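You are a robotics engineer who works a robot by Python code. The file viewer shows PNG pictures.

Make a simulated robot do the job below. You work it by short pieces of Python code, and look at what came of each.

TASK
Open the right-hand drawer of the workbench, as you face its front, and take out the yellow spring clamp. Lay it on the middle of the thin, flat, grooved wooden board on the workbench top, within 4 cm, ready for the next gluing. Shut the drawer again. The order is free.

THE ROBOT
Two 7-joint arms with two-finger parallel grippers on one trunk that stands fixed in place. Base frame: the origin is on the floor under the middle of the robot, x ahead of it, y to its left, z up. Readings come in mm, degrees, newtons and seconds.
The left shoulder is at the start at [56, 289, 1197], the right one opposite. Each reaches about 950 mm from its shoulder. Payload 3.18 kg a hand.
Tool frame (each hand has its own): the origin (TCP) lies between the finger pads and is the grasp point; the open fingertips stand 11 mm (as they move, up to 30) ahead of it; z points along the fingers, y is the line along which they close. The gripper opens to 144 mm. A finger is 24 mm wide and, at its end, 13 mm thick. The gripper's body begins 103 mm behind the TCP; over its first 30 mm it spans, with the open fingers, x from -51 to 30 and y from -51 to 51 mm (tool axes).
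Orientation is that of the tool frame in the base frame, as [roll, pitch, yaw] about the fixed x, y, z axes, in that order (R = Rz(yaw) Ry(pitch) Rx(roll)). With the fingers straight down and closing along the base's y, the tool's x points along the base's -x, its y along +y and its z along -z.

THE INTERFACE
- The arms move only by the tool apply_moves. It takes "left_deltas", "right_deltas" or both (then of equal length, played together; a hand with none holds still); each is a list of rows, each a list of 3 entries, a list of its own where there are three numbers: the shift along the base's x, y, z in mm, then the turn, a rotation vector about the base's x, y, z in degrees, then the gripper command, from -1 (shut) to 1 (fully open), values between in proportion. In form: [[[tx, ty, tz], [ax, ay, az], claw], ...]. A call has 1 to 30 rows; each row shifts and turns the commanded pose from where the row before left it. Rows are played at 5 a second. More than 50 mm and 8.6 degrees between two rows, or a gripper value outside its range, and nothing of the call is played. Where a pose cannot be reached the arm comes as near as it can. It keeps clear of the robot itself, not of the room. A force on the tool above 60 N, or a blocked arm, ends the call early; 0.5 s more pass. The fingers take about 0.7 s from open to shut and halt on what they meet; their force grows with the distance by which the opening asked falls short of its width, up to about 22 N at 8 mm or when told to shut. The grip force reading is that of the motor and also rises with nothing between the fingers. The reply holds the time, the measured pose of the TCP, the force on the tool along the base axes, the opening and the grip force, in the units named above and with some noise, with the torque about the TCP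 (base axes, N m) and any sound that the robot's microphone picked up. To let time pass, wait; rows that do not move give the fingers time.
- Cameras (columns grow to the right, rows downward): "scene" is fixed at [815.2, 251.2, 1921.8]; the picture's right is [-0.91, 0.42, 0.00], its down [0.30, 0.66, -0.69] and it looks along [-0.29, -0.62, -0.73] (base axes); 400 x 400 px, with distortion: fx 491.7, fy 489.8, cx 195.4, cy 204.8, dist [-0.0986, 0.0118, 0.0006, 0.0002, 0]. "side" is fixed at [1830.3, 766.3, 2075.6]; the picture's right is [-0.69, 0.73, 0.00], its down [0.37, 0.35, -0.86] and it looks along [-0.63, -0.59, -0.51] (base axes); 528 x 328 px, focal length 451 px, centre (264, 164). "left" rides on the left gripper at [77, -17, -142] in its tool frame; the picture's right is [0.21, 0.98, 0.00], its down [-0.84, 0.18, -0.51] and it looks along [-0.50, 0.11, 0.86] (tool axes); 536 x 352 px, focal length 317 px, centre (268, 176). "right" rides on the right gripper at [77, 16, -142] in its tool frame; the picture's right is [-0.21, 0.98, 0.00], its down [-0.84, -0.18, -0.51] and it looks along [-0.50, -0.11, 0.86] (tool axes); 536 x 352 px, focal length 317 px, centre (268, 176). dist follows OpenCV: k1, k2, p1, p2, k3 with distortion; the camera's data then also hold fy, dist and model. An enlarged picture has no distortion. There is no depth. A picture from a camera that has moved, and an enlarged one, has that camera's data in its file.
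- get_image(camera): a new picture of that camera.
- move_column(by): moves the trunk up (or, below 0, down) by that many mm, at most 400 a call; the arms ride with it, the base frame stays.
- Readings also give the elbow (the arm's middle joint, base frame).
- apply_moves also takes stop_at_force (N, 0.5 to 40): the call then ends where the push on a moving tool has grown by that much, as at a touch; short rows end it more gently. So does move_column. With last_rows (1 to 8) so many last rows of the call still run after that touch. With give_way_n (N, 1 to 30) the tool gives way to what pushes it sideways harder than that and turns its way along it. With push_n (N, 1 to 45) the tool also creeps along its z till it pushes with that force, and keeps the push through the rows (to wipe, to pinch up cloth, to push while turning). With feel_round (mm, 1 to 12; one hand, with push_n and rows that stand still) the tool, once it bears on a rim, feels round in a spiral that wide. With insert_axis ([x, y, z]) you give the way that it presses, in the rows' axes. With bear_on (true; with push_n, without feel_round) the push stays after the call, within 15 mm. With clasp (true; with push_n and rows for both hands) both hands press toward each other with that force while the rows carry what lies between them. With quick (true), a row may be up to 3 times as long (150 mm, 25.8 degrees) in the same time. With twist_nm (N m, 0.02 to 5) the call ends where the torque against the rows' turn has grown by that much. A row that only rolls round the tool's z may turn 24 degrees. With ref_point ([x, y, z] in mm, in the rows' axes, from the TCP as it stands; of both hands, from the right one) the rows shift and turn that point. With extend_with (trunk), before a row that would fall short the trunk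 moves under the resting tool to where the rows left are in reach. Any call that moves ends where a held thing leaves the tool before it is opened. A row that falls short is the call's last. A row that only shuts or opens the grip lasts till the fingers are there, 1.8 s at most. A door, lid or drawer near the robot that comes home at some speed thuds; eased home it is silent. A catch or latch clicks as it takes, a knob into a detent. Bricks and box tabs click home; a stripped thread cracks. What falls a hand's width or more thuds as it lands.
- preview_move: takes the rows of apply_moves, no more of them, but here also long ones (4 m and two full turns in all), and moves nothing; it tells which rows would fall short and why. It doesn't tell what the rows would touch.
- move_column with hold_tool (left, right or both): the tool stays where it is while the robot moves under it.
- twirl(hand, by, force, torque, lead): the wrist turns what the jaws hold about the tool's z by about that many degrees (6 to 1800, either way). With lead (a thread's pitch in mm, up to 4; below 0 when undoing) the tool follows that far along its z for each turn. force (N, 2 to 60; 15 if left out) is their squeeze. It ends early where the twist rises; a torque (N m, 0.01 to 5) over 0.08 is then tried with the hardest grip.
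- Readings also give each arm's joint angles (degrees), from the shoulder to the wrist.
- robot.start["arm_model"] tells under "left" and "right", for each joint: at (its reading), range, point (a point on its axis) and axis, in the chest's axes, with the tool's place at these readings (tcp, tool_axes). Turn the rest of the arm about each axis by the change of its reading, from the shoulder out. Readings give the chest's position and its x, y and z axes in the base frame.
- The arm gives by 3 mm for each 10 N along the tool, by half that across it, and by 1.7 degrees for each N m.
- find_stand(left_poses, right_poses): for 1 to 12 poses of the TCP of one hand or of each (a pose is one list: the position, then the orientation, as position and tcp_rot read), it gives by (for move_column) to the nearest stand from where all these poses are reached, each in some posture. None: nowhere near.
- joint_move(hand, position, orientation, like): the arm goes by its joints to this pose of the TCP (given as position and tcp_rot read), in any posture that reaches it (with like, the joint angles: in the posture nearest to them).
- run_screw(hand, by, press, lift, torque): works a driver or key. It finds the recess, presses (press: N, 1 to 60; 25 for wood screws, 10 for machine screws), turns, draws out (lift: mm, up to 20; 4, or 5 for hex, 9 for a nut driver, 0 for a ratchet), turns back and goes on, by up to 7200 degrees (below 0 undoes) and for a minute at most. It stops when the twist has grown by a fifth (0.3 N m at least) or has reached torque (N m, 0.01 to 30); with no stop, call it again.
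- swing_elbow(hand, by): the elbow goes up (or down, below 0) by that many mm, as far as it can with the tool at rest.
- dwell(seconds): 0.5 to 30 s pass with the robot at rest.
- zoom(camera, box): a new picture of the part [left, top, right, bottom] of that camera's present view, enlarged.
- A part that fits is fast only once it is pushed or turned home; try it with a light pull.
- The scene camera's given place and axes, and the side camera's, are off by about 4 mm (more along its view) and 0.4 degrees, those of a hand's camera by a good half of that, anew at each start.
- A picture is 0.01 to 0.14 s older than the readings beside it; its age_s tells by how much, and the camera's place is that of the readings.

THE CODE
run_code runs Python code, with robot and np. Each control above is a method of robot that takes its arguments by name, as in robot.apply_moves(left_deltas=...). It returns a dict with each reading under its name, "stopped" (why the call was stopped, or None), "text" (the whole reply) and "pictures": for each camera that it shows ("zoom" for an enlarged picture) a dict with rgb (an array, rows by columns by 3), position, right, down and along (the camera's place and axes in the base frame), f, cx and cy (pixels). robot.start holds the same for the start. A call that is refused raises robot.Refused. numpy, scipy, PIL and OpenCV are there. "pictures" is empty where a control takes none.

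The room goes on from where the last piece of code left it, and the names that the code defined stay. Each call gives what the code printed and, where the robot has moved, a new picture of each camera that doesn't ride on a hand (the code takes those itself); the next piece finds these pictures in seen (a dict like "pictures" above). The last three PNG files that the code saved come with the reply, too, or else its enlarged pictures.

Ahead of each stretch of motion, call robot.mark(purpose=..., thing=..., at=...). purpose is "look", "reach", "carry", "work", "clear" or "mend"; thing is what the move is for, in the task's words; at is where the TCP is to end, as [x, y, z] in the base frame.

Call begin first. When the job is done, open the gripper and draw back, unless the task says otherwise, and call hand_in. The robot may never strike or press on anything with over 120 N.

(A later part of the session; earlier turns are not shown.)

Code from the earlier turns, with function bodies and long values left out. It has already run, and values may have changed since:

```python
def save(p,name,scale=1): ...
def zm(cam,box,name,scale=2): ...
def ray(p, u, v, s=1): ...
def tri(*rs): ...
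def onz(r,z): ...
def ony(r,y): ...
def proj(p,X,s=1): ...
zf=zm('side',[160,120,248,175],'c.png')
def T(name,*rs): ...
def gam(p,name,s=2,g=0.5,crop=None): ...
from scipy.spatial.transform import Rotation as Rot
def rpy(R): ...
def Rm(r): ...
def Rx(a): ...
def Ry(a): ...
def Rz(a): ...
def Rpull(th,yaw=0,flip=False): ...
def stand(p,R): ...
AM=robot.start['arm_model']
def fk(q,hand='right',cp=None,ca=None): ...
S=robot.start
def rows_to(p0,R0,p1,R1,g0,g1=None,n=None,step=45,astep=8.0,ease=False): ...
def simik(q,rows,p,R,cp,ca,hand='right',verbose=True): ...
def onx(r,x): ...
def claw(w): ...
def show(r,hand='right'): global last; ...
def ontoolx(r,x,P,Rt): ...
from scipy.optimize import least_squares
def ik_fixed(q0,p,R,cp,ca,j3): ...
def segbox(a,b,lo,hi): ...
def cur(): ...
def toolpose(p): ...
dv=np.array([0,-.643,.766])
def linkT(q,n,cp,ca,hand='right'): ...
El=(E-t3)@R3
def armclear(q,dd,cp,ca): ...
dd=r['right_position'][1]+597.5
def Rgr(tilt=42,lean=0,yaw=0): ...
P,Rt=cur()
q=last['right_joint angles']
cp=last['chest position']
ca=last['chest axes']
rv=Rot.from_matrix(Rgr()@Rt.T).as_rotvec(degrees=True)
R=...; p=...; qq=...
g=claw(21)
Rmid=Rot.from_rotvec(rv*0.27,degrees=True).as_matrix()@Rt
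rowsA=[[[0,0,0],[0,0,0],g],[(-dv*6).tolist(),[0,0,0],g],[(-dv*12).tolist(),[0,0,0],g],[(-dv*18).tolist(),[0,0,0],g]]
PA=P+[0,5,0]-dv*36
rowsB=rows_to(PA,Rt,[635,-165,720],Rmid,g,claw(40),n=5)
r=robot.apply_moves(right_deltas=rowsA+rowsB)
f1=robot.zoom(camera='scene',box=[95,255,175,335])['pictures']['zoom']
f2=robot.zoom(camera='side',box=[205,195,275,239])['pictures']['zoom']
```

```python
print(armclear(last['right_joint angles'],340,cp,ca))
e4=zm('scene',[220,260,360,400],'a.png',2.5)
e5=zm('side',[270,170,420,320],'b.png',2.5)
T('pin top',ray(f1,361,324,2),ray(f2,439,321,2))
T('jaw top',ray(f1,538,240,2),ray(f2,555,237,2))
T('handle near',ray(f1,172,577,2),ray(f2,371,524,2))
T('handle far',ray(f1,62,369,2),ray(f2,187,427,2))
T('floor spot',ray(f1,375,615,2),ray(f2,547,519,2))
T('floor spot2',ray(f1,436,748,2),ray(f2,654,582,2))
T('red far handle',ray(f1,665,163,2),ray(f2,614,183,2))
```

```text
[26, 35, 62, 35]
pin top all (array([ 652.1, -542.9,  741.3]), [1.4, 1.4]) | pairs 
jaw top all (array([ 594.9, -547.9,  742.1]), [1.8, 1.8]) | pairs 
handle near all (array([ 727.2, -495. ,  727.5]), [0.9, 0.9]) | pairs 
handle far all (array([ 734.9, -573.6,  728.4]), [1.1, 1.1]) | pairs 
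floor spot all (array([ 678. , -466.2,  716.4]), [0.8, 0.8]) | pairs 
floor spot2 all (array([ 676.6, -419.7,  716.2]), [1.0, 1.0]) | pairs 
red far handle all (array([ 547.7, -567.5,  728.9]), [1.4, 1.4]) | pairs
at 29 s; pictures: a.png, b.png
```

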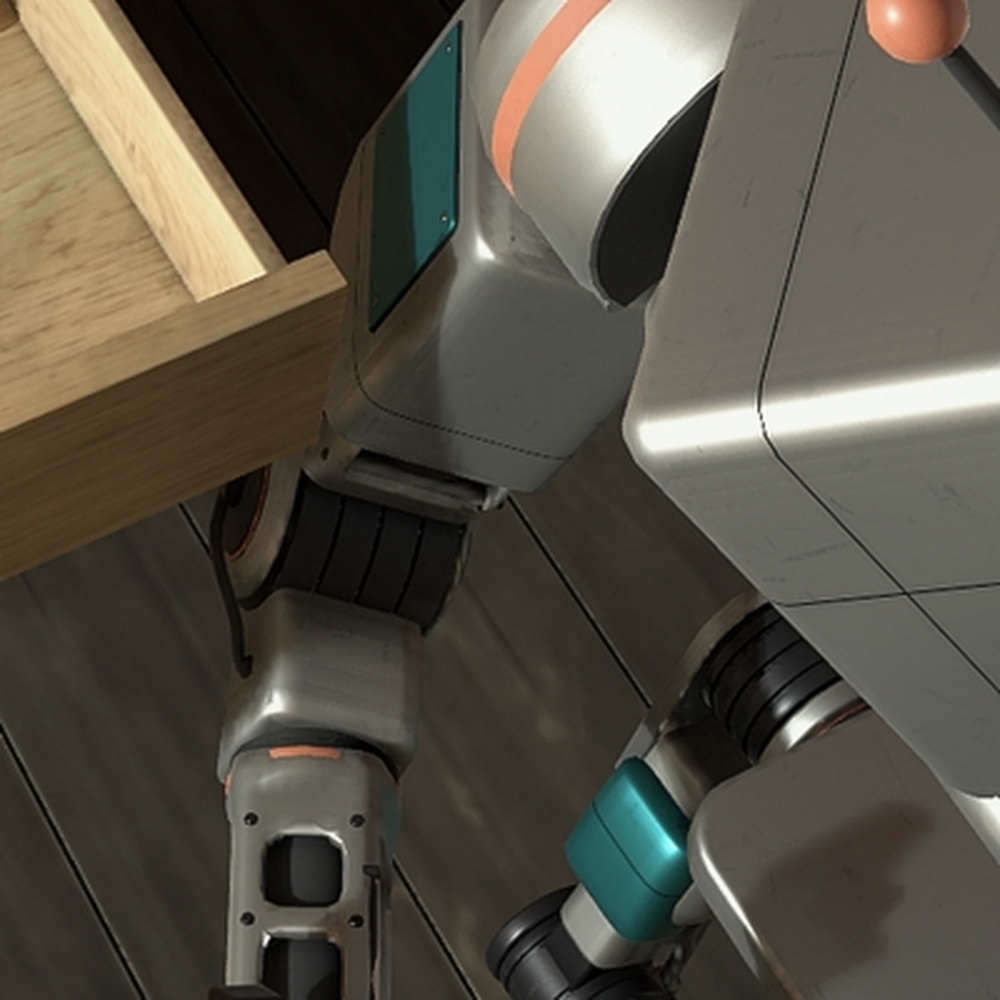

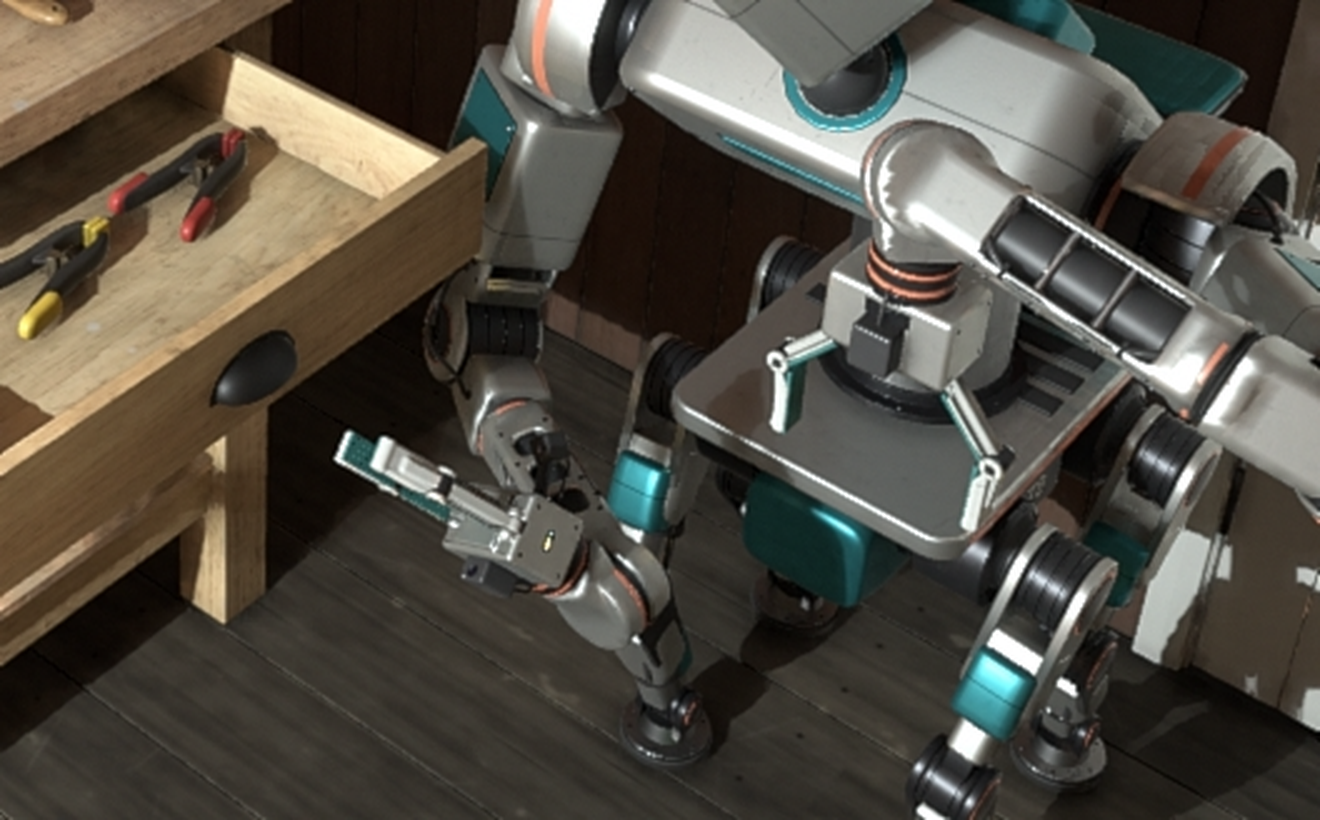

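```python
k1=robot.zoom(camera='scene',box=[50,100,200,200])['pictures']['zoom']; gam(k1,'a.png',2.5,0.8)
gam(zf,'b.png',2,0.8)
c0=np.array([652.1,-542.9]); ax_=np.array([np.cos(np.radians(5.7)),np.sin(np.radians(5.7))]); ay_=np.array([-ax_[1],ax_[0]])
def loc(X): d=np.array(X[:2])-c0; return (round(d@ax_,1),round(d@ay_,1))
print('far top',[loc(onz(ray(f1,*uv,2),737)) for uv in [(200,307),(250,293),(300,278),(350,257),(400,233),(450,216),(500,212)]])
print('near low',[loc(onz(ray(f1,*uv,2),722)) for uv in [(315,497),(350,470),(400,443),(450,421),(500,391),(550,345)]])
```

```text
far top [(np.float64(37.4), np.float64(-33.7)), (np.float64(22.9), np.float64(-30.7)), (np.float64(7.9), np.float64(-28.1)), (np.float64(-7.9), np.float64(-27.4)), (np.float64(-24.3), np.float64(-27.6)), (np.float64(-39.7), np.float64(-25.7)), (np.float64(-53.2), np.float64(-19.4))]
near low [(np.float64(32.9), np.float64(32.6)), (np.float64(20.4), np.float64(29.5)), (np.float64(4.1), np.float64(28.6)), (np.float64(-11.7), np.float64(29.2)), (np.float64(-28.8), np.float64(27.4)), (np.float64(-48.6), np.float64(20.5))]
at 29 s; pictures: a.png, b.png
```

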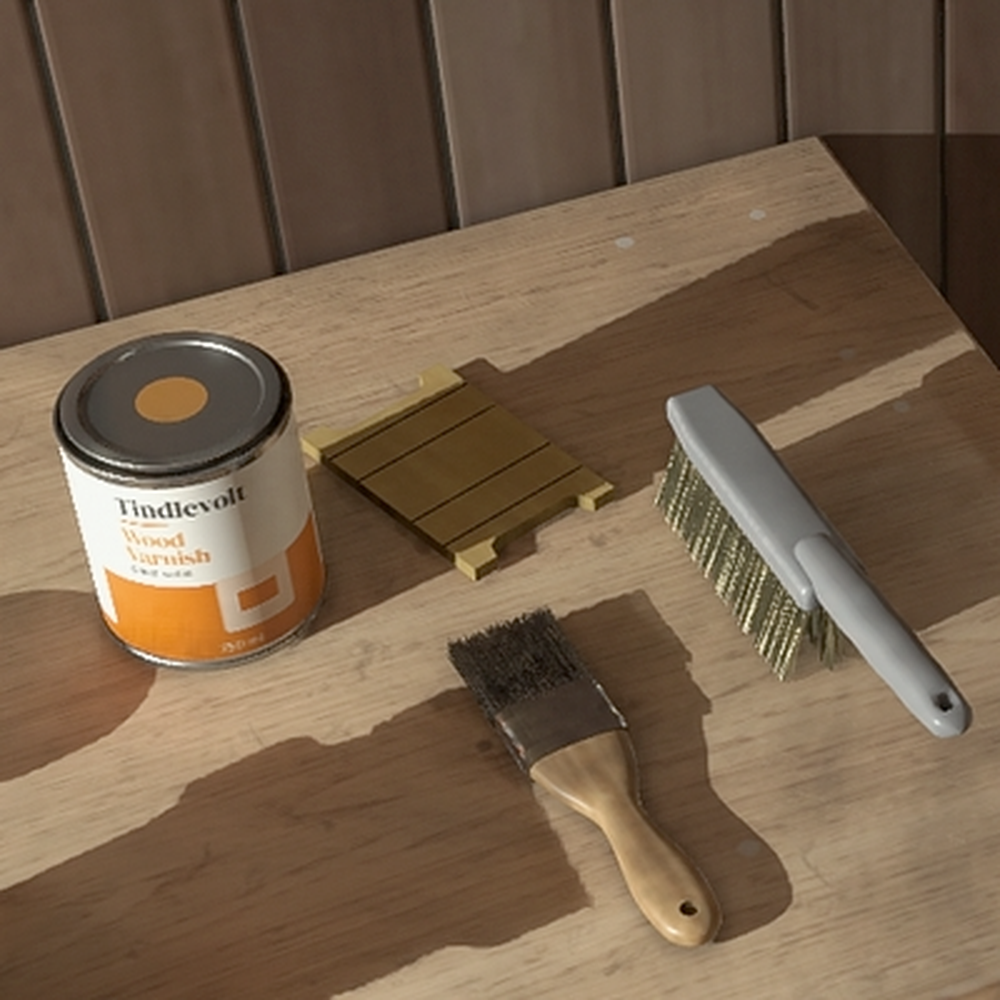

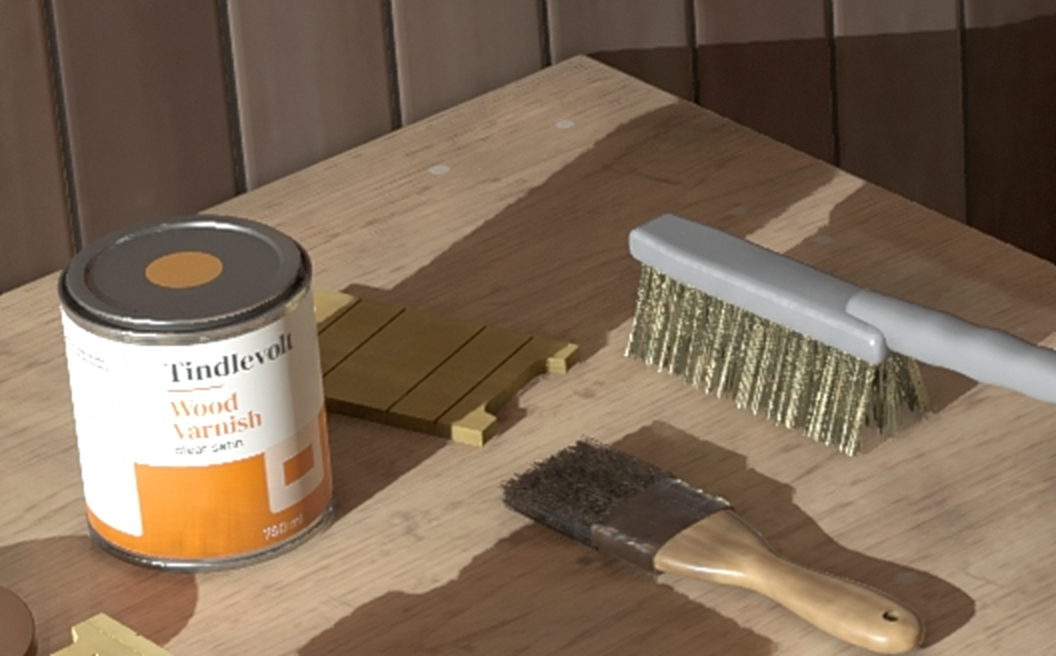

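```python
T('tin top',ray(k1,171,400,2.5),ray(zf,184,269,2))
T('brush end +x',ray(k1,671,398,2.5),ray(zf,632,231,2))
T('brush end -x',ray(k1,712,386,2.5),ray(zf,668,214,2))
T('brush shoulder',ray(k1,806,594,2.5),ray(zf,876,342,2))
print('drawer side top',tri(ray(e4,268,273,2.5),ray(e5,440,158,2.5)))
def boxes(dd=340):
    yf=-634+dd
    return dict(top=([231,-1230,827],[2200,-575,878]),front=([344,yf-18,700],[972,yf,824]),
      side=([358,-640,700],[378,yf,803]),side2=([940,-640,700],[960,yf,803]),floor=([358,-1000,700],[960,yf,717]),cup=([610,yf,748],[706,yf+30,790]),
      leg=([268,-690,0],[345,-605,830]),brush=([380,-945,876],[432,-660,958]),tin=([595,-1005,876],[700,-900,1000]))
def bdist(X,lo,hi): return np.linalg.norm(X-np.clip(X,lo,hi),axis=1)
def grid(xs,ys,zs): return np.array(np.meshgrid(xs,ys,zs)).reshape(3,-1).T
def tipz(w):
    return float(np.interp(w,[0,20,44,60,80,100,120,144],[30,31,30.5,30,28,24.5,19.5,11]))
def gripper_pts(w):
    body=grid(np.linspace(-32,32,4),np.linspace(-52,52,6),np.linspace(-185,-103,6))
    dark=grid([-56],[-20,20],np.linspace(-165,-110,3))
    cam=grid([70,105],[-5,37],[-175,-135])
    tz=tipz(w); F=[]
    for s in (1,-1):
        F.append(grid([-12,12],[s*w/2,s*(w/2+13)],[tz,tz-20]))
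        F.append(grid([-15,15],[s*(w/2+27)],[tz-52,tz-68]))
        F.append(grid([-15,15],[s*((w/2+27)+45)/2],[(tz-68-103)/2]))
    return np.vstack([body,dark,cam]),np.vstack(F)
def clearance(q,cp,ca,w,dd=340):
    p,R,pts,axs=fk(q,'right',cp,ca)
    ts=np.linspace(0,1,25)[:,None]
    parts={'upper':(pts[1]+(pts[3]-pts[1])*ts,62),'fore':(pts[3]+(pts[5]-pts[3])*ts,55),'wrist':(pts[5]+R[:,2]*np.linspace(0,60,4)[:,None],50)}
    b,f=gripper_pts(w); parts['body']=(b@R.T+p,0); parts['fing']=(f@R.T+p,0)
    out={}
    for n,(X,rad) in parts.items():
        ds={k:bdist(X,*v).min()-rad for k,v in boxes(dd).items()}
        k=min(ds,key=ds.get); out[n]=(round(ds[k]),k)
    return out
print('contact pose',clearance([68.8,-6.7,-24.8,67.8,-10.2,135.4,109.7],cp,ca,12,345))
print('now',clearance(last['right_joint angles'],cp,ca,40))
def chest(by):
    f=-by/265; pit=1.7+46.3*f
    return [30+209*np.sin(np.radians(pit)),0,1199+by],Ry(pit).T
def ik_sw(q0,p,R,cp,ca,sw):
    # sw: elbow swivel from straight down, outward positive
    def swv(pts):
        a=pts[5]-pts[1]; a/=np.linalg.norm(a); dn=np.array([0,0,-1.])+a*a[2]; dn/=np.linalg.norm(dn); ou=np.cross(dn,a)
        e=pts[3]-pts[1]; return np.degrees(np.arctan2(e@ou,e@dn))
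    def f(q):
        pp,RR,pts,_=fk(q,'right',cp,ca)
        return np.r_[(pp-p),300*Rot.from_matrix(R@RR.T).as_rotvec(),(swv(pts)-sw)*0.3]
    if sw is None: return swv(fk(q0,'right',cp,ca)[2])
    rg=np.array(AM['right']['range'])
    s=least_squares(f,np.clip(q0,rg[:,0]+.1,rg[:,1]-.1),bounds=(rg[:,0],rg[:,1])); return s.x,s.cost
for qq,b in [(S['right_joint angles'],0),([36.9,17.1,-36.7,49,23.9,144.3,124.3],0),([56.1,24.2,-24.2,89.2,17.5,136.5,115.1],-265),([68.9,31.8,-29.5,68.7,27.5,137.3,127.2],-265),([64.5,23.9,-9.7,72.1,27.4,114.8,143.4],-265),([64.3,1.9,-14.3,76.1,3.4,120.5,127.4],-265),([68.8,-6.7,-24.8,67.8,-10.2,135.4,109.7],-265),(last['right_joint angles'],-265)]:
    print(round(ik_sw(qq,None,None,*chest(b),None)),end=' ')
print()
for b in (0,-60,-120):
  for sw in (0,30,50,70,90):
    q,c=ik_sw([30,40,-20,80,100,50,-20],np.array([635,-503,749]),Rgr(41,0,2),*chest(b),sw)
    print(b,sw,q.round(0),round(c,1),fk(q,'right',*chest(b))[2][3].round(0),clearance(q,*chest(b),144))
```

```text
tin top all (array([ 657. , -960.7,  998. ]), [1.0, 1.0]) | pairs 
brush end +x all (array([ 424.8, -942.1,  935.4]), [1.5, 1.5]) | pairs 
brush end -x all (array([ 403.8, -940.9,  936.7]), [1.5, 1.5]) | pairs 
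brush shoulder all (array([ 419.7, -784.6,  934. ]), [1.4, 1.4]) | pairs 
drawer side top (array([ 363.8, -332.8,  796.4]), [3.1, 3.1])
contact pose {'upper': (-9, 'front'), 'fore': (66, 'front'), 'wrist': (135, 'front'), 'body': (88, 'front'), 'fing': (0, 'cup')}
now {'upper': (17, 'front'), 'fore': (79, 'front'), 'wrist': (197, 'front'), 'body': (141, 'front'), 'fing': (56, 'cup')}
-96 42 36 51 33 7 4 22 
0 0 [ 24.  -2.  40.  91. 164.  91. -70.] 15.6 [ 219. -294.  872.] {'upper': (71, 'front'), 'fore': (35, 'top'), 'wrist': (20, 'top'), 'body': (15, 'top'), 'fing': (7, 'top')}
0 30 [ 24.  -2.  39.  91. 164.  91. -70.] 104.8 [ 218. -296.  871.] {'upper': (72, 'front'), 'fore': (37, 'top'), 'wrist': (20, 'top'), 'body': (16, 'top'), 'fing': (7, 'top')}
0 50 [ 24.  -2.  39.  91. 164.  91. -69.] 208.2 [ 217. -298.  871.] {'upper': (73, 'front'), 'fore': (38, 'top'), 'wrist': (21, 'top'), 'body': (16, 'top'), 'fing': (6, 'top')}
0 70 [ 24.  -1.  38.  91. 164.  91. -69.] 346.6 [ 216. -299.  870.] {'upper': (74, 'front'), 'fore': (38, 'top'), 'wrist': (22, 'top'), 'body': (17, 'top'), 'fing': (6, 'top')}
0 90 [ 24.  -1.  38.  91. 164.  92. -68.] 520.1 [ 216. -301.  870.] {'upper': (74, 'front'), 'fore': (39, 'top'), 'wrist': (22, 'top'), 'body': (17, 'top'), 'fing': (5, 'top')}
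-60 0 [ 29.   4.  33. 105. 164. 105. -66.] 2.2 [ 224. -329.  796.] {'upper': (60, 'front'), 'fore': (6, 'side'), 'wrist': (19, 'top'), 'body': (15, 'top'), 'fing': (8, 'top')}
-60 30 [ 29.   4.  33. 105. 164. 105. -65.] 60.6 [ 223. -331.  796.] {'upper': (61, 'front'), 'fore': (6, 'side'), 'wrist': (20, 'top'), 'body': (16, 'top'), 'fing': (7, 'top')}
-60 50 [ 29.   4.  33. 105. 164. 105. -65.] 143.6 [ 222. -332.  796.] {'upper': (62, 'front'), 'fore': (7, 'side'), 'wrist': (21, 'top'), 'body': (16, 'top'), 'fing': (7, 'top')}
-60 70 [ 29.   4.  32. 105. 164. 105. -64.] 262.0 [ 222. -334.  796.] {'upper': (62, 'front'), 'fore': (7, 'side'), 'wrist': (21, 'top'), 'body': (16, 'top'), 'fing': (6, 'top')}
-60 90 [ 29.   5.  32. 105. 164. 105. -64.] 415.6 [ 221. -335.  795.] {'upper': (63, 'front'), 'fore': (7, 'side'), 'wrist': (22, 'top'), 'body': (17, 'top'), 'fing': (6, 'top')}
-120 0 [ 37.   9.  32. 115. 162. 119. -65.] 0.0 [ 245. -364.  733.] {'upper': (49, 'front'), 'fore': (-30, 'side'), 'wrist': (19, 'top'), 'body': (15, 'top'), 'fing': (8, 'top')}
-120 30 [ 36.  12.  30. 115. 164. 118. -62.] 32.9 [ 238. -377.  734.] {'upper': (58, 'side'), 'fore': (-27, 'side'), 'wrist': (20, 'top'), 'body': (15, 'top'), 'fing': (7, 'top')}
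-120 50 [ 36.  12.  30. 115. 164. 118. -62.] 99.0 [ 237. -378.  734.] {'upper': (59, 'side'), 'fore': (-26, 'side'), 'wrist': (20, 'top'), 'body': (16, 'top'), 'fing': (7, 'top')}
-120 70 [ 36.  12.  29. 116. 164. 118. -61.] 200.5 [ 237. -379.  734.] {'upper': (59, 'side'), 'fore': (-26, 'side'), 'wrist': (21, 'top'), 'body': (16, 'top'), 'fing': (7, 'top')}
-120 90 [ 36.  12.  29. 116. 164. 118. -61.] 337.5 [ 237. -380.  734.] {'upper': (59, 'side'), 'fore': (-26, 'side'), 'wrist': (21, 'top'), 'body': (17, 'top'), 'fing': (6, 'top')}
at 29 s; pictures: none, as the robot has not moved
```

```python
def allsol(p,R,b,sw):
    out=[]
    for j5 in (-130,-40,40,130):
        for j6 in (-70,70):
            for j7 in (-110,0,110):
                q,c=ik_sw([30,40,-20,80,j5,j6,j7],np.array(p,float),R,*chest(b),sw)
                if c<0.05 and not any(np.abs(q-o).max()<2 for o in out): out.append(q)
    return out
for sw in (20,45,70):
    for nm,R in (('camtop',Rgr(41,0,2)),('cambelow',Rgr(41,0,2)@Rz(180))):
        for q in allsol([635,-503,749],R,0,sw): print('grasp',sw,nm,q.round(0),clearance(q,*chest(0),144) if nm=='camtop' else '')
for sw in (45,70):
    for q in allsol([517,-997,912],Rgr(41,0,-68),-120,sw): print('place',sw,q.round(0),fk(q,'right',*chest(-120))[2][3].round(0),clearance(q,*chest(-120),70))
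```

```text
grasp 20 cambelow [ 13.  21.  13.  91.  51. -79.   7.] 
grasp 45 camtop [  11.   38.   -4.   91.   55.  -66. -160.] {'upper': (62, 'top'), 'fore': (25, 'top'), 'wrist': (19, 'top'), 'body': (15, 'top'), 'fing': (8, 'top')}
grasp 45 camtop [  11.   38.   -4.   91. -161.   66.  -16.] {'upper': (62, 'top'), 'fore': (25, 'top'), 'wrist': (19, 'top'), 'body': (15, 'top'), 'fing': (8, 'top')}
grasp 45 cambelow [ 11.  38.  -4.  91.  55. -66.  20.] 
grasp 45 cambelow [  11.   38.   -4.   91. -161.   66.  164.] 
grasp 70 camtop [  18.   55.  -27.   91.   56.  -52. -146.] {'upper': (81, 'top'), 'fore': (33, 'top'), 'wrist': (19, 'top'), 'body': (15, 'top'), 'fing': (8, 'top')}
grasp 70 camtop [  18.   55.  -27.   91. -151.   52.    7.] {'upper': (81, 'top'), 'fore': (33, 'top'), 'wrist': (19, 'top'), 'body': (15, 'top'), 'fing': (8, 'top')}
grasp 70 cambelow [ 18.  55. -27.  91.  56. -52.  34.] 
place 45 [  55.   71.    9.   57.   57.  -92. -124.] [ 217. -633.  989.] {'upper': (50, 'top'), 'fore': (42, 'brush'), 'wrist': (55, 'brush'), 'body': (11, 'brush'), 'fing': (4, 'top')}
place 70 [  58.   82.  -16.   57.   72.  -82. -118.] [ 188. -648. 1039.] {'upper': (105, 'top'), 'fore': (68, 'brush'), 'wrist': (55, 'brush'), 'body': (11, 'brush'), 'fing': (4, 'top')}
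place 70 [  58.   82.  -16.   57. -155.   82.   15.] [ 188. -648. 1040.] {'upper': (105, 'top'), 'fore': (68, 'brush'), 'wrist': (55, 'brush'), 'body': (11, 'brush'), 'fing': (4, 'top')}
at 29 s; pictures: none, as the robot has not moved
```

```python
def simcol(q,b0,b1,w=60,n=10,verbose=True):
    q=np.array(q,float); p,R,_,_=fk(q,'right',*chest(b0))
    for i in range(1,n+1):
        b=b0+(b1-b0)*i/n
        q,_,_=simik(q,[[[0,0,b-b0],[0,0,0],0]],p,R,*chest(b),verbose=False)
        if verbose: print(round(b),q.round(0),fk(q,'right',*chest(b))[2][3].round(0),round(ik_sw(q,None,None,*chest(b),None)),clearance(q,*chest(b),w))
    return q
print(simcol([36.9,17.1,-36.7,49,23.9,144.3,124.3],0,-265,verbose=False).round(0),'real [56.1,24.2,-24.2,89.2,17.5,136.5,115.1]')
print(simik([56.1,24.2,-24.2,89.2,17.5,136.5,115.1],rows_to([590.6,-493.7,721.9],Rpull(45),[658,-580,725],Rpull(50),0,n=5),[590.6,-493.7,721.9],Rpull(45),cp,ca,verbose=False)[0].round(0),'real [68.9,31.8,-29.5,68.7,27.5,137.3,127.2]')
RG=Rgr(41,0,2)@Rz(180)
for wr in ([440,-100,760],[420,-100,800],[400,-80,760],[440,-60,800]):
    for sw in (10,20,30,40):
        q,c=ik_sw([40,15,-40,120,30,-120,20],np.array(wr)+251*RG[:,2],RG,cp,ca,sw)
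        cl=clearance(q,cp,ca,100)
        print(wr,sw,q.round(0),round(c,1),fk(q,'right',cp,ca)[2][3].round(0),cl['upper'],cl['fore'])
```

```text
[ 56.  25. -25.  89.  17. 137. 115.] real [56.1,24.2,-24.2,89.2,17.5,136.5,115.1]
[ 69.  32. -30.  69.  27. 137. 127.] real [68.9,31.8,-29.5,68.7,27.5,137.3,127.2]
[440, -100, 760] 10 [  55.    6.  -43.  132.   26. -125.   79.] 0.0 [ 264. -307.  560.] (42, 'front') (38, 'front')
[440, -100, 760] 20 [  61.   12.  -49.  132.   33. -129.   91.] 0.0 [ 301. -343.  572.] (17, 'front') (16, 'front')
[440, -100, 760] 30 [  68.   17.  -56.  132.   41. -132.  102.] 0.0 [ 339. -374.  592.] (-2, 'side') (-5, 'front')
[440, -100, 760] 40 [  76.   22.  -63.  132.   48. -133.  112.] 0.0 [ 377. -400.  619.] (-36, 'side') (-26, 'front')
[420, -100, 800] 10 [  57.    4.  -45.  137.   35. -140.   88.] 0.0 [ 279. -293.  562.] (32, 'front') (34, 'front')
[420, -100, 800] 20 [  64.   10.  -50.  137.   45. -146.  102.] 0.0 [ 317. -330.  575.] (4, 'front') (9, 'front')
[420, -100, 800] 30 [  71.   15.  -56.  137.   55. -150.  115.] 0.0 [ 356. -362.  597.] (-17, 'front') (-14, 'front')
[420, -100, 800] 40 [  79.   20.  -63.  137.   63. -151.  127.] 0.0 [ 394. -388.  626.] (-49, 'side') (-39, 'front')
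[400, -80, 760] 10 [  54.    7.  -51.  134.   25. -131.   88.] 0.0 [ 256. -309.  558.] (47, 'front') (48, 'front')
[400, -80, 760] 20 [  61.   12.  -57.  134.   34. -136.  101.] 0.0 [ 298. -340.  571.] (19, 'front') (23, 'front')
[400, -80, 760] 30 [  69.   16.  -64.  134.   44. -141.  114.] 0.0 [ 341. -366.  590.] (-6, 'front') (3, 'front')
[400, -80, 760] 40 [  78.   20.  -71.  134.   52. -143.  126.] 0.0 [ 383. -385.  618.] (-40, 'side') (-19, 'front')
[440, -60, 800] 10 [  61.   -0.  -48.  130.   33. -139.   89.] 0.0 [ 302. -264.  569.] (18, 'front') (54, 'front')
[440, -60, 800] 20 [  68.    5.  -53.  130.   44. -145.  103.] 0.0 [ 341. -298.  582.] (-13, 'front') (29, 'front')
[440, -60, 800] 30 [  75.   10.  -59.  130.   54. -149.  116.] 0.0 [ 379. -327.  603.] (-44, 'front') (3, 'front')
[440, -60, 800] 40 [  83.   14.  -65.  130.   63. -150.  127.] 0.0 [ 417. -351.  632.] (-62, 'side') (-25, 'front')
at 29 s; pictures: none, as the robot has not moved
```

```python
T('platform corner',ray(e4,700,850,2.5),ray(e5,680,398,2.5))
T('leg teal',ray(e4,625,850,2.5),ray(e5,640,490,2.5))
def ev(q1,b1=0):
    q0=np.array(last['right_joint angles']); m1=999
    for t in np.linspace(0.1,1,7):
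        cl=clearance(q0+(q1-q0)*t,cp,ca,40); m1=min(m1,min(v[0] for v in cl.values()))
    q=q1.copy(); p,R,_,_=fk(q,'right',cp,ca); m2=999; j2=q[1]; j6=abs(q[5])
    for b in np.linspace(-265,b1,7)[1:]:
        c_=chest(b)
        for it in range(14):
            pp,RR,pts,axs=fk(q,'right',*c_)
            e=np.r_[(p+[0,0,b+265]-pp)/300,Rot.from_matrix(R@RR.T).as_rotvec()]
            if np.linalg.norm(e)<2e-3: break
            J=np.array([np.r_[np.cross(axs[i],pp-pts[i])/300,axs[i]] for i in range(7)]).T
            dq=np.degrees(J.T@np.linalg.solve(J@J.T+1e-4*np.eye(6),e)); q=q+dq*min(1,4/abs(dq).max())
        cl=clearance(q,*c_,40); m2=min(m2,min(v[0] for v in cl.values())); j2=min(j2,q[1]); j6=min(j6,abs(q[5]))
    return m1,m2,round(j2),round(j6),q.round(0)
for wr in ([400,-140,640],[420,-120,680],[380,-110,700],[440,-100,700],[380,-150,720],[400,-60,700]):
    for sw in (10,20,30):
        q,c=ik_sw([40,15,-40,120,30,-100,50],np.array(wr)+251*RG[:,2],RG,cp,ca,sw)
        print(wr,sw,q.round(0),round(c,1),fk(q,'right',cp,ca)[2][3].round(0),ev(q))
```

```text
platform corner all (array([ 243.2, -134.4,  559.4]), [1.1, 1.1]) | pairs 
leg teal all (array([ 196.7, -197.3,  376. ]), [5.2, 5.2]) | pairs 
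[400, -140, 640] 10 [ 40.  17. -42. 126.   7. -93.  71.] 0.0 [ 171. -376.  565.] (26, 8, 17, 87, array([ 18.,  19., -47., 105.,  20., -87.,  75.]))
[400, -140, 640] 20 [ 46.  23. -49. 126.  11. -97.  81.] 0.0 [ 208. -410.  574.] (23, -15, 23, 88, array([ 25.,  25., -57., 105.,  24., -88.,  85.]))
[400, -140, 640] 30 [  54.   28.  -58.  126.   15. -101.   92.] 0.0 [ 250. -438.  588.] (21, -37, 28, 88, array([ 34.,  29., -68., 105.,  28., -88.,  94.]))
[420, -120, 680] 10 [  45.   13.  -43.  127.   13. -104.   73.] 0.0 [ 206. -351.  559.] (24, 1, 13, 95, array([ 23.,  16., -47., 105.,  26., -95.,  77.]))
[420, -120, 680] 20 [  52.   19.  -50.  127.   18. -108.   83.] 0.0 [ 243. -385.  569.] (21, -27, 19, 95, array([ 30.,  22., -57., 105.,  30., -95.,  86.]))
[420, -120, 680] 30 [  59.   24.  -58.  127.   23. -111.   94.] 0.0 [ 284. -414.  586.] (17, -53, 24, 94, array([ 39.,  26., -68., 105.,  35., -94.,  96.]))
[380, -110, 700] 10 [  45.   15.  -50.  133.   14. -113.   81.] 0.0 [ 203. -361.  560.] (24, 15, 15, 104, array([  23.,   19.,  -52.,  113.,   29., -104.,   86.]))
[380, -110, 700] 20 [  53.   20.  -57.  133.   20. -118.   93.] 0.0 [ 246. -392.  571.] (21, -14, 20, 104, array([  32.,   24.,  -63.,  113.,   34., -104.,   96.]))
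[380, -110, 700] 30 [  61.   25.  -65.  133.   27. -122.  104.] 0.0 [ 291. -416.  588.] (9, -41, 25, 103, array([  42.,   28.,  -74.,  113.,   39., -103.,  106.]))
[440, -100, 700] 10 [  50.    9.  -44.  126.   16. -109.   74.] 0.0 [ 235. -327.  557.] (22, -5, 9, 98, array([ 27.,  14., -48., 103.,  28., -98.,  78.]))
[440, -100, 700] 20 [  57.   15.  -50.  126.   22. -113.   85.] 0.0 [ 272. -361.  568.] (19, -37, 15, 97, array([ 35.,  19., -58., 103.,  33., -97.,  87.]))
[440, -100, 700] 30 [  64.   20.  -58.  126.   28. -116.   95.] 0.0 [ 311. -390.  586.] (15, -55, 20, 96, array([ 43.,  23., -68., 103.,  38., -96.,  96.]))
[380, -150, 720] 10 [  41.   17.  -42.  139.   17. -112.   75.] 0.0 [ 181. -373.  564.] (25, 9, 17, 105, array([  19.,   21.,  -44.,  119.,   31., -105.,   79.]))
[380, -150, 720] 20 [  48.   23.  -49.  139.   23. -117.   86.] 0.0 [ 221. -410.  574.] (7, -15, 23, 104, array([  27.,   27.,  -54.,  119.,   36., -104.,   90.]))
[380, -150, 720] 30 [  56.   28.  -57.  139.   28. -121.   98.] 0.0 [ 264. -440.  592.] (-12, -38, 28, 103, array([  37.,   32.,  -65.,  119.,   40., -103.,   99.]))
[400, -60, 700] 10 [  52.    9.  -55.  126.   14. -116.   86.] 0.0 [ 241. -321.  557.] (21, 11, 9, 104, array([  29.,   13.,  -57.,  105.,   29., -104.,   90.]))
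[400, -60, 700] 20 [  59.   13.  -61.  126.   22. -121.   97.] 0.0 [ 283. -348.  568.] (18, -25, 13, 104, array([  38.,   18.,  -68.,  105.,   36., -104.,  100.]))
[400, -60, 700] 30 [  67.   17.  -69.  126.   30. -125.  108.] 0.0 [ 327. -369.  586.] (4, -55, 17, 103, array([  47.,   20.,  -78.,  105.,   41., -103.,  109.]))
at 29 s; pictures: none, as the robot has not moved
```

```python
def track(q,p,R,c_,its=40):
    q=np.array(q,float)
    for it in range(its):
        pp,RR,pts,axs=fk(q,'right',*c_)
        e=np.r_[(p-pp)/300,Rot.from_matrix(R@RR.T).as_rotvec()]
        if np.linalg.norm(e)<1e-3: break
        J=np.array([np.r_[np.cross(axs[i],pp-pts[i])/300,axs[i]] for i in range(7)]).T
        dq=np.degrees(J.T@np.linalg.solve(J@J.T+1e-4*np.eye(6),e)); q=q+dq*min(1,3/abs(dq).max())
    return q
def short(cl): return ' '.join(f'{k}:{v[0]}({v[1]})' for k,v in cl.items())
q=np.array(last['right_joint angles']); p,R,_,_=fk(q,'right',cp,ca); qs={}
for b in range(-265,-100,15):
    q=track(q,p,R,chest(b)); qs[b]=q
    print(b,q.round(0),fk(q,'right',*chest(b))[2][3].round(0),short(clearance(q,*chest(b),40)))
B=-130
def jpath(q0,q1,c_,w=40,n=12,dd=340,verbose=True):
    p0=fk(q0,'right',*c_)[0];p1=fk(q1,'right',*c_)[0]; m=999; dev=0
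    for t in np.linspace(0,1,n+1):
        q=q0+(q1-q0)*t; p,R,pts,_=fk(q,'right',*c_); cl=clearance(q,*c_,w,dd)
        u=(p1-p0); s=np.clip((p-p0)@u/(u@u),0,1); d=np.linalg.norm(p-p0-s*u); dev=max(dev,d); m=min(m,min(v[0] for v in cl.values()))
        if verbose: print(round(t,2),p.round(0),'el',pts[3].round(0),'wr',pts[5].round(0),round(d),short(cl))
    return m,round(dev)
for sw in (60,75,90,105):
    q,c=ik_sw([30,60,-30,100,55,-55,30],np.array([635,-503,749.]),RG,*chest(B),sw)
    print('grasp',sw,q.round(0),round(c,1),fk(q,'right',*chest(B))[2][3].round(0),short(clearance(q,*chest(B),144)))
for tg in ([630,-430,880],[650,-350,900],[680,-250,900],[700,-150,880]):
  for sw in (60,85):
    q1,c=ik_sw([50,60,-30,100,55,-55,30],np.array(tg,float),RG,*chest(B),sw)
    print(tg,sw,q1.round(0),round(c,1),jpath(qs[B],q1,chest(B),verbose=False))
```

```text
-265 [ 61.   9. -58.  94.  28. 116.  84.] [ 299. -318.  569.] upper:17(front) fore:79(front) wrist:197(front) body:141(front) fing:56(cup)
-250 [ 59.   8. -58.  91.  27. 118.  85.] [ 297. -316.  586.] upper:16(front) fore:65(front) wrist:197(front) body:141(front) fing:56(cup)
-235 [ 58.   8. -58.  87.  27. 120.  87.] [ 295. -313.  602.] upper:14(front) fore:51(front) wrist:197(front) body:141(front) fing:56(cup)
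-220 [ 56.   7. -59.  83.  26. 122.  88.] [ 294. -308.  619.] upper:11(front) fore:37(front) wrist:197(front) body:141(front) fing:56(cup)
-205 [ 54.   7. -59.  79.  26. 124.  89.] [ 292. -303.  637.] upper:8(front) fore:24(front) wrist:197(front) body:141(front) fing:56(cup)
-190 [ 52.   6. -60.  74.  26. 126.  91.] [ 291. -297.  654.] upper:4(front) fore:12(front) wrist:197(front) body:141(front) fing:56(cup)
-175 [ 51.   4. -60.  69.  26. 129.  93.] [ 290. -289.  673.] upper:-2(front) fore:3(front) wrist:197(front) body:141(front) fing:56(cup)
-160 [ 50.   3. -61.  64.  25. 131.  95.] [ 290. -280.  692.] upper:-6(front) fore:-1(front) wrist:197(front) body:141(front) fing:56(cup)
-145 [ 49.   1. -61.  58.  25. 133.  97.] [ 290. -268.  711.] upper:-3(front) fore:3(front) wrist:197(front) body:141(front) fing:56(cup)
-130 [ 48.  -1. -62.  51.  26. 136. 100.] [ 291. -254.  733.] upper:4(front) fore:11(front) wrist:197(front) body:141(front) fing:56(cup)
-115 [ 47.  -4. -63.  42.  26. 138. 103.] [ 293. -235.  756.] upper:15(front) fore:22(front) wrist:197(front) body:141(front) fing:56(cup)
grasp 60 [ 21.  56.   7. 117.  70. -80.  41.] 0.0 [ 153. -592.  858.] upper:16(top) fore:-51(top) wrist:19(top) body:15(top) fing:8(top)
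grasp 75 [ 20.  68.  -1. 117.  68. -67.  46.] 0.0 [ 155. -626.  923.] upper:27(top) fore:-6(top) wrist:19(top) body:15(top) fing:8(top)
grasp 90 [ 26.  80. -16. 117.  65. -55.  53.] 0.0 [ 167. -646.  993.] upper:69(top) fore:26(top) wrist:19(top) body:15(top) fing:8(top)
grasp 105 [ 142.   85. -139.  117.   59.  -43.   63.] 0.0 [ 190. -650. 1062.] upper:127(top) fore:34(top) wrist:19(top) body:15(top) fing:8(top)
[630, -430, 880] 60 [  45.   63.   -6.  128.   86. -103.   66.] 0.0 (-59, 185)
[630, -430, 880] 85 [ 83.  83. -55. 128.  82. -77.  69.] 0.0 (-55, 219)
[650, -350, 900] 60 [  68.   57.  -29.  129.   88. -113.   83.] 0.0 (-55, 229)
[650, -350, 900] 85 [108.  71. -78. 129.  84. -88.  85.] 0.0 (-62, 272)
[680, -250, 900] 60 [  82.   43.  -46.  124.   85. -122.   97.] 0.0 (-62, 269)
[680, -250, 900] 85 [111.  53. -81. 124.  83. -98. 100.] 0.0 (-62, 295)
[700, -150, 880] 60 [  87.   29.  -57.  116.   80. -125.  105.] 0.0 (-62, 263)
[700, -150, 880] 85 [ 110.   36.  -84.  116.   81. -104.  110.] 0.0 (-62, 276)
at 29 s; pictures: none, as the robot has not moved
```

```python
RG=Rgr(42,0,3)@Rz(180)
def plat(q,c_):
    p,R,pts,_=fk(q,'right',*c_); lo=[-200,-140,530];hi=[245,140,562]
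    return round(segbox(pts[1],pts[3],lo,hi)),round(segbox(pts[3],pts[5],lo,hi))
for wr in ([380,-110,700],[380,-80,720],[360,-90,740],[400,-90,720],[350,-60,740],[370,-40,720],[340,-20,740]):
    for sw in (-4,0,4,8):
        q,c=ik_sw([40,15,-40,120,30,-100,50],np.array(wr)+251*RG[:,2],RG,cp,ca,sw)
        print(wr,sw,q.round(0),round(c,1),fk(q,'right',cp,ca)[2][3].round(0),'plat',plat(q,(cp,ca)),ev(q)[:4])
```

```text
[380, -110, 700] -4 [  36.    6.  -42.  133.    4. -103.   64.] 0.0 [ 149. -310.  558.] plat (170, 99) (27, 55, 6, 99)
[380, -110, 700] 0 [  39.    9.  -44.  133.    7. -105.   68.] 0.0 [ 164. -326.  557.] plat (184, 106) (26, 44, 9, 100)
[380, -110, 700] 4 [  41.   12.  -46.  133.    9. -108.   73.] 0.0 [ 179. -341.  558.] plat (198, 113) (25, 32, 12, 101)
[380, -110, 700] 8 [  44.   14.  -49.  133.   11. -110.   77.] 0.0 [ 195. -355.  559.] plat (211, 121) (24, 20, 14, 102)
[380, -80, 720] -4 [  40.    3.  -47.  132.    5. -110.   69.] 0.0 [ 173. -288.  554.] plat (148, 88) (26, 63, 3, 105)
[380, -80, 720] 0 [  43.    6.  -49.  132.    8. -113.   74.] 0.0 [ 188. -303.  554.] plat (162, 96) (25, 49, 6, 106)
[380, -80, 720] 4 [  46.    8.  -51.  132.   11. -116.   78.] 0.0 [ 205. -316.  554.] plat (175, 104) (24, 35, 8, 107)
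[380, -80, 720] 8 [  49.   10.  -54.  132.   14. -118.   83.] 0.0 [ 222. -329.  556.] plat (187, 113) (22, 21, 10, 108)
[360, -90, 740] -4 [  40.    5.  -49.  138.    7. -116.   71.] 0.0 [ 167. -296.  555.] plat (156, 99) (26, 67, 5, 111)
[360, -90, 740] 0 [  42.    7.  -51.  138.   10. -119.   76.] 0.0 [ 184. -310.  554.] plat (169, 105) (25, 53, 7, 112)
[360, -90, 740] 4 [  45.    9.  -53.  138.   14. -122.   81.] 0.0 [ 201. -323.  555.] plat (182, 113) (24, 39, 9, 113)
[360, -90, 740] 8 [  48.   11.  -55.  138.   17. -125.   87.] 0.0 [ 219. -336.  557.] plat (193, 121) (23, 25, 11, 114)
[400, -90, 720] -4 [  41.    2.  -43.  131.    7. -108.   65.] 0.0 [ 177. -282.  554.] plat (142, 90) (25, 55, 2, 103)
[400, -90, 720] 0 [  43.    5.  -45.  131.    9. -111.   69.] 0.0 [ 192. -297.  554.] plat (157, 99) (24, 41, 5, 104)
[400, -90, 720] 4 [  46.    7.  -47.  131.   12. -113.   74.] 0.0 [ 207. -312.  554.] plat (171, 109) (23, 28, 7, 104)
[400, -90, 720] 8 [  48.    9.  -49.  131.   15. -115.   78.] 0.0 [ 223. -326.  556.] plat (185, 119) (22, 14, 9, 105)
[350, -60, 740] -4 [  42.    3.  -55.  135.    6. -120.   77.] 0.0 [ 178. -283.  554.] plat (143, 86) (25, 77, 3, 114)
[350, -60, 740] 0 [  45.    5.  -57.  135.   10. -123.   82.] 0.0 [ 196. -295.  553.] plat (155, 91) (24, 61, 5, 115)
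[350, -60, 740] 4 [  48.    7.  -59.  135.   13. -126.   87.] 0.0 [ 214. -307.  554.] plat (166, 98) (23, 45, 7, 117)
[350, -60, 740] 8 [  51.    9.  -61.  135.   17. -129.   93.] 0.0 [ 233. -317.  556.] plat (177, 106) (22, 28, 9, 117)
[370, -40, 720] -4 [  43.    1.  -54.  128.    4. -114.   76.] 0.0 [ 187. -270.  554.] plat (130, 71) (25, 74, 1, 108)
[370, -40, 720] 0 [  46.    3.  -56.  128.    7. -117.   80.] 0.0 [ 205. -282.  554.] plat (142, 78) (24, 58, 3, 109)
[370, -40, 720] 4 [  49.    5.  -58.  128.   10. -120.   85.] 0.0 [ 222. -294.  554.] plat (154, 86) (22, 42, 5, 110)
[370, -40, 720] 8 [  52.    7.  -60.  128.   14. -123.   90.] 0.0 [ 240. -305.  556.] plat (164, 96) (21, 25, 7, 111)
[340, -20, 740] -4 [  44.   -0.  -61.  130.    5. -123.   83.] 0.0 [ 191. -260.  555.] plat (120, 68) (24, 85, 0, 117)
[340, -20, 740] 0 [  47.    1.  -62.  130.    9. -127.   88.] 0.0 [ 210. -270.  554.] plat (130, 72) (23, 67, 1, 118)
[340, -20, 740] 4 [  50.    3.  -65.  130.   13. -130.   94.] 0.0 [ 229. -279.  555.] plat (139, 79) (22, 49, 3, 120)
[340, -20, 740] 8 [  54.    4.  -67.  130.   18. -134.   99.] 0.0 [ 248. -288.  557.] plat (148, 87) (21, 30, 4, 121)
at 29 s; pictures: none, as the robot has not moved
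```

```python
P1=np.array([365,-100,730])+251*RG[:,2]
q1,c=ik_sw([40,15,-40,120,30,-100,50],P1,RG,cp,ca,0); print(q1.round(1),c,P1)
jpath(np.array(last['right_joint angles']),q1,(cp,ca))
q2=simcol(q1,-265,0,w=40)
def simrows(q,rows,c_,dd=340,p=None,R=None,verbose=True):
    if p is None: p,R,_,_=fk(q,'right',*c_)
    for row in rows:
        for k in range(2):
            p=p+np.array(row[0])/2; R=Rot.from_rotvec(np.array(row[1])/2,degrees=True).as_matrix()@R
            q=track(q,p,R,c_)
        if verbose: print(p.round(0),q.round(0),fk(q,'right',*c_)[2][3].round(0),round(ik_sw(q,None,None,*c_,None)),short(clearance(q,*c_,(row[2]+1)*72,dd)))
    return q
P2=P1+[0,0,265]
rows=rows_to(P2,RG,[590,-200,890],RG,claw(40),0)+rows_to([590,-200,890],RG,[610,-440,880],RG,0,1)+rows_to([610,-440,880],RG,[625,-460,790],RG,1)+rows_to([625,-460,790],RG,[630,-503,775],RG,1)+rows_to([630,-503,775],RG,[640,-503,740],RG,1)
q3=simrows(q2,rows,chest(0))
```

```text
[  40.9    8.   -48.4  137.1    9.4 -115.1   73.6] 1.3011933340155912e-25 [532.72161012 -91.21008288 543.47064881]
0.0 [ 634. -166.  720.] el [ 300. -318.  569.] wr [486. -37. 563.] 0 upper:17(front) fore:79(front) wrist:197(front) body:141(front) fing:56(cup)
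0.08 [ 623. -107.  766.] el [ 290. -318.  566.] wr [475. -37. 576.] 75 upper:24(front) fore:81(front) wrist:203(front) body:164(cup) fing:116(cup)
0.17 [609. -44. 795.] el [ 279. -318.  563.] wr [465. -37. 590.] 145 upper:31(front) fore:83(front) wrist:212(front) body:180(cup) fing:172(cup)
0.25 [592.  18. 806.] el [ 269. -318.  561.] wr [454. -39. 604.] 206 upper:38(front) fore:84(front) wrist:222(front) body:209(cup) fing:224(cup)
0.33 [577.  73. 798.] el [ 259. -318.  559.] wr [444. -42. 618.] 253 upper:45(front) fore:84(front) wrist:215(front) body:229(front) fing:270(cup)
0.42 [564. 116. 773.] el [ 248. -318.  558.] wr [434. -46. 632.] 282 upper:52(front) fore:84(front) wrist:207(front) body:245(front) fing:311(cup)
0.5 [555. 143. 737.] el [ 238. -318.  557.] wr [424. -51. 647.] 292 upper:59(front) fore:83(front) wrist:199(front) body:261(front) fing:343(cup)
0.58 [550. 152. 692.] el [ 228. -318.  556.] wr [414. -57. 661.] 282 upper:65(front) fore:82(front) wrist:190(front) body:274(cup) fing:363(cup)
0.67 [549. 139. 646.] el [ 217. -318.  555.] wr [404. -64. 675.] 252 upper:72(front) fore:80(front) wrist:182(front) body:260(front) fing:358(cup)
0.75 [550. 106. 603.] el [ 207. -318.  555.] wr [394. -72. 689.] 206 upper:78(front) fore:78(front) wrist:173(front) body:233(front) fing:333(front)
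0.83 [549.  53. 568.] el [ 196. -318.  554.] wr [385. -80. 703.] 148 upper:84(front) fore:75(front) wrist:164(front) body:203(front) fing:291(front)
0.92 [544. -14. 548.] el [ 186. -318.  555.] wr [375. -90. 717.] 78 upper:86(front) fore:73(front) wrist:154(front) body:173(front) fing:240(front)
1.0 [533. -91. 543.] el [ 175. -318.  555.] wr [ 365. -100.  730.] 0 upper:89(front) fore:70(front) wrist:144(front) body:145(front) fing:181(front)
-238 [  38.    8.  -48.  136.   11. -115.   74.] [ 176. -318.  583.] 2 {'upper': (98, 'front'), 'fore': (62, 'front'), 'wrist': (145, 'front'), 'body': (145, 'front'), 'fing': (170, 'front')}
-212 [  35.    8.  -47.  135.   13. -115.   75.] [ 177. -320.  610.] 4 {'upper': (105, 'front'), 'fore': (57, 'front'), 'wrist': (145, 'front'), 'body': (145, 'front'), 'fing': (162, 'front')}
-186 [  33.    9.  -47.  133.   15. -115.   75.] [ 177. -322.  639.] 6 {'upper': (107, 'front'), 'fore': (55, 'front'), 'wrist': (145, 'front'), 'body': (145, 'front'), 'fing': (157, 'front')}
-159 [  30.    9.  -46.  131.   17. -115.   76.] [ 178. -324.  668.] 8 {'upper': (107, 'front'), 'fore': (54, 'front'), 'wrist': (146, 'front'), 'body': (145, 'front'), 'fing': (155, 'front')}
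-132 [  28.    9.  -46.  130.   18. -114.   76.] [ 178. -326.  697.] 11 {'upper': (105, 'front'), 'fore': (53, 'front'), 'wrist': (147, 'front'), 'body': (145, 'front'), 'fing': (155, 'front')}
-106 [  26.   10.  -45.  128.   20. -114.   77.] [ 178. -329.  728.] 13 {'upper': (105, 'front'), 'fore': (52, 'front'), 'wrist': (149, 'front'), 'body': (145, 'front'), 'fing': (151, 'cup')}
-80 [  24.   10.  -45.  125.   22. -113.   77.] [ 178. -332.  759.] 15 {'upper': (105, 'front'), 'fore': (51, 'front'), 'wrist': (153, 'front'), 'body': (145, 'front'), 'fing': (150, 'cup')}
-53 [  22.   11.  -45.  123.   23. -112.   78.] [ 177. -335.  791.] 18 {'upper': (106, 'front'), 'fore': (55, 'front'), 'wrist': (161, 'front'), 'body': (147, 'front'), 'fing': (150, 'cup')}
-26 [  19.   11.  -45.  121.   25. -111.   78.] [ 177. -339.  824.] 20 {'upper': (107, 'front'), 'fore': (65, 'front'), 'wrist': (171, 'front'), 'body': (148, 'front'), 'fing': (150, 'cup')}
0 [  17.   12.  -45.  118.   26. -109.   78.] [ 176. -342.  857.] 22 {'upper': (112, 'front'), 'fore': (81, 'front'), 'wrist': (184, 'front'), 'body': (153, 'front'), 'fing': (150, 'cup')}
[ 546. -117.  829.] [  19.   14.  -41.  120.   31. -111.   76.] [ 184. -355.  863.] 24 upper:108(front) fore:77(front) wrist:175(front) body:134(front) fing:119(cup)
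[ 560. -144.  849.] [  20.   15.  -37.  121.   36. -113.   74.] [ 193. -368.  869.] 26 upper:105(front) fore:76(front) wrist:170(front) body:123(front) fing:92(cup)
[ 575. -171.  869.] [  22.   17.  -33.  122.   42. -115.   72.] [ 203. -380.  877.] 27 upper:103(front) fore:78(front) wrist:170(front) body:120(front) fing:72(cup)
[ 589. -199.  890.] [  24.   19.  -28.  122.   47. -116.   71.] [ 214. -392.  886.] 28 upper:103(front) fore:84(front) wrist:176(front) body:126(front) fing:59(front)
[ 592. -239.  888.] [  23.   24.  -25.  123.   50. -112.   67.] [ 203. -425.  893.] 31 upper:92(top) fore:99(top) wrist:162(front) body:103(front) fing:36(front)
[ 596. -279.  887.] [  21.   29.  -21.  122.   52. -108.   64.] [ 190. -455.  902.] 35 upper:67(top) fore:74(top) wrist:155(front) body:93(front) fing:38(front)
[ 599. -319.  885.] [  19.   33.  -17.  121.   55. -103.   59.] [ 177. -482.  913.] 39 upper:51(top) fore:58(top) wrist:153(front) body:91(front) fing:47(front)
[ 602. -359.  883.] [ 17.  38. -13. 119.  58. -98.  54.] [ 163. -505.  925.] 42 upper:46(top) fore:53(top) wrist:158(front) body:91(front) fing:37(front)
[ 606. -399.  882.] [ 15.  41.  -9. 117.  60. -93.  49.] [ 151. -525.  936.] 45 upper:49(top) fore:53(top) wrist:170(front) body:105(front) fing:39(front)
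[ 609. -439.  880.] [ 13.  44.  -5. 113.  63. -88.  43.] [ 140. -541.  948.] 47 upper:58(top) fore:55(top) wrist:144(top) body:98(top) fing:42(top)
[ 614. -445.  850.] [ 12.  43.  -5. 110.  60. -83.  39.] [ 133. -534.  939.] 47 upper:60(top) fore:50(top) wrist:118(top) body:78(top) fing:29(top)
[ 619. -452.  820.] [ 11.  41.  -6. 106.  57. -78.  35.] [ 129. -527.  931.] 47 upper:63(top) fore:44(top) wrist:94(top) body:66(top) fing:22(top)
[ 624. -459.  790.] [ 10.  40.  -6. 102.  54. -72.  31.] [ 127. -520.  924.] 47 upper:64(top) fore:38(top) wrist:72(top) body:58(top) fing:16(top)
[ 626. -480.  782.] [ 10.  41.  -6.  98.  56. -69.  27.] [ 126. -526.  929.] 48 upper:65(top) fore:32(top) wrist:50(top) body:36(top) fing:0(top)
[ 629. -502.  775.] [ 10.  42.  -5.  95.  58. -67.  23.] [ 126. -531.  934.] 49 upper:65(top) fore:27(top) wrist:27(top) body:14(top) fing:0(top)
[ 639. -502.  740.] [ 11.  39.  -7.  89.  55. -61.  19.] [ 134. -517.  924.] 48 upper:60(top) fore:21(top) wrist:17(top) body:14(top) fing:7(floor)
at 29 s; pictures: none, as the robot has not moved
```

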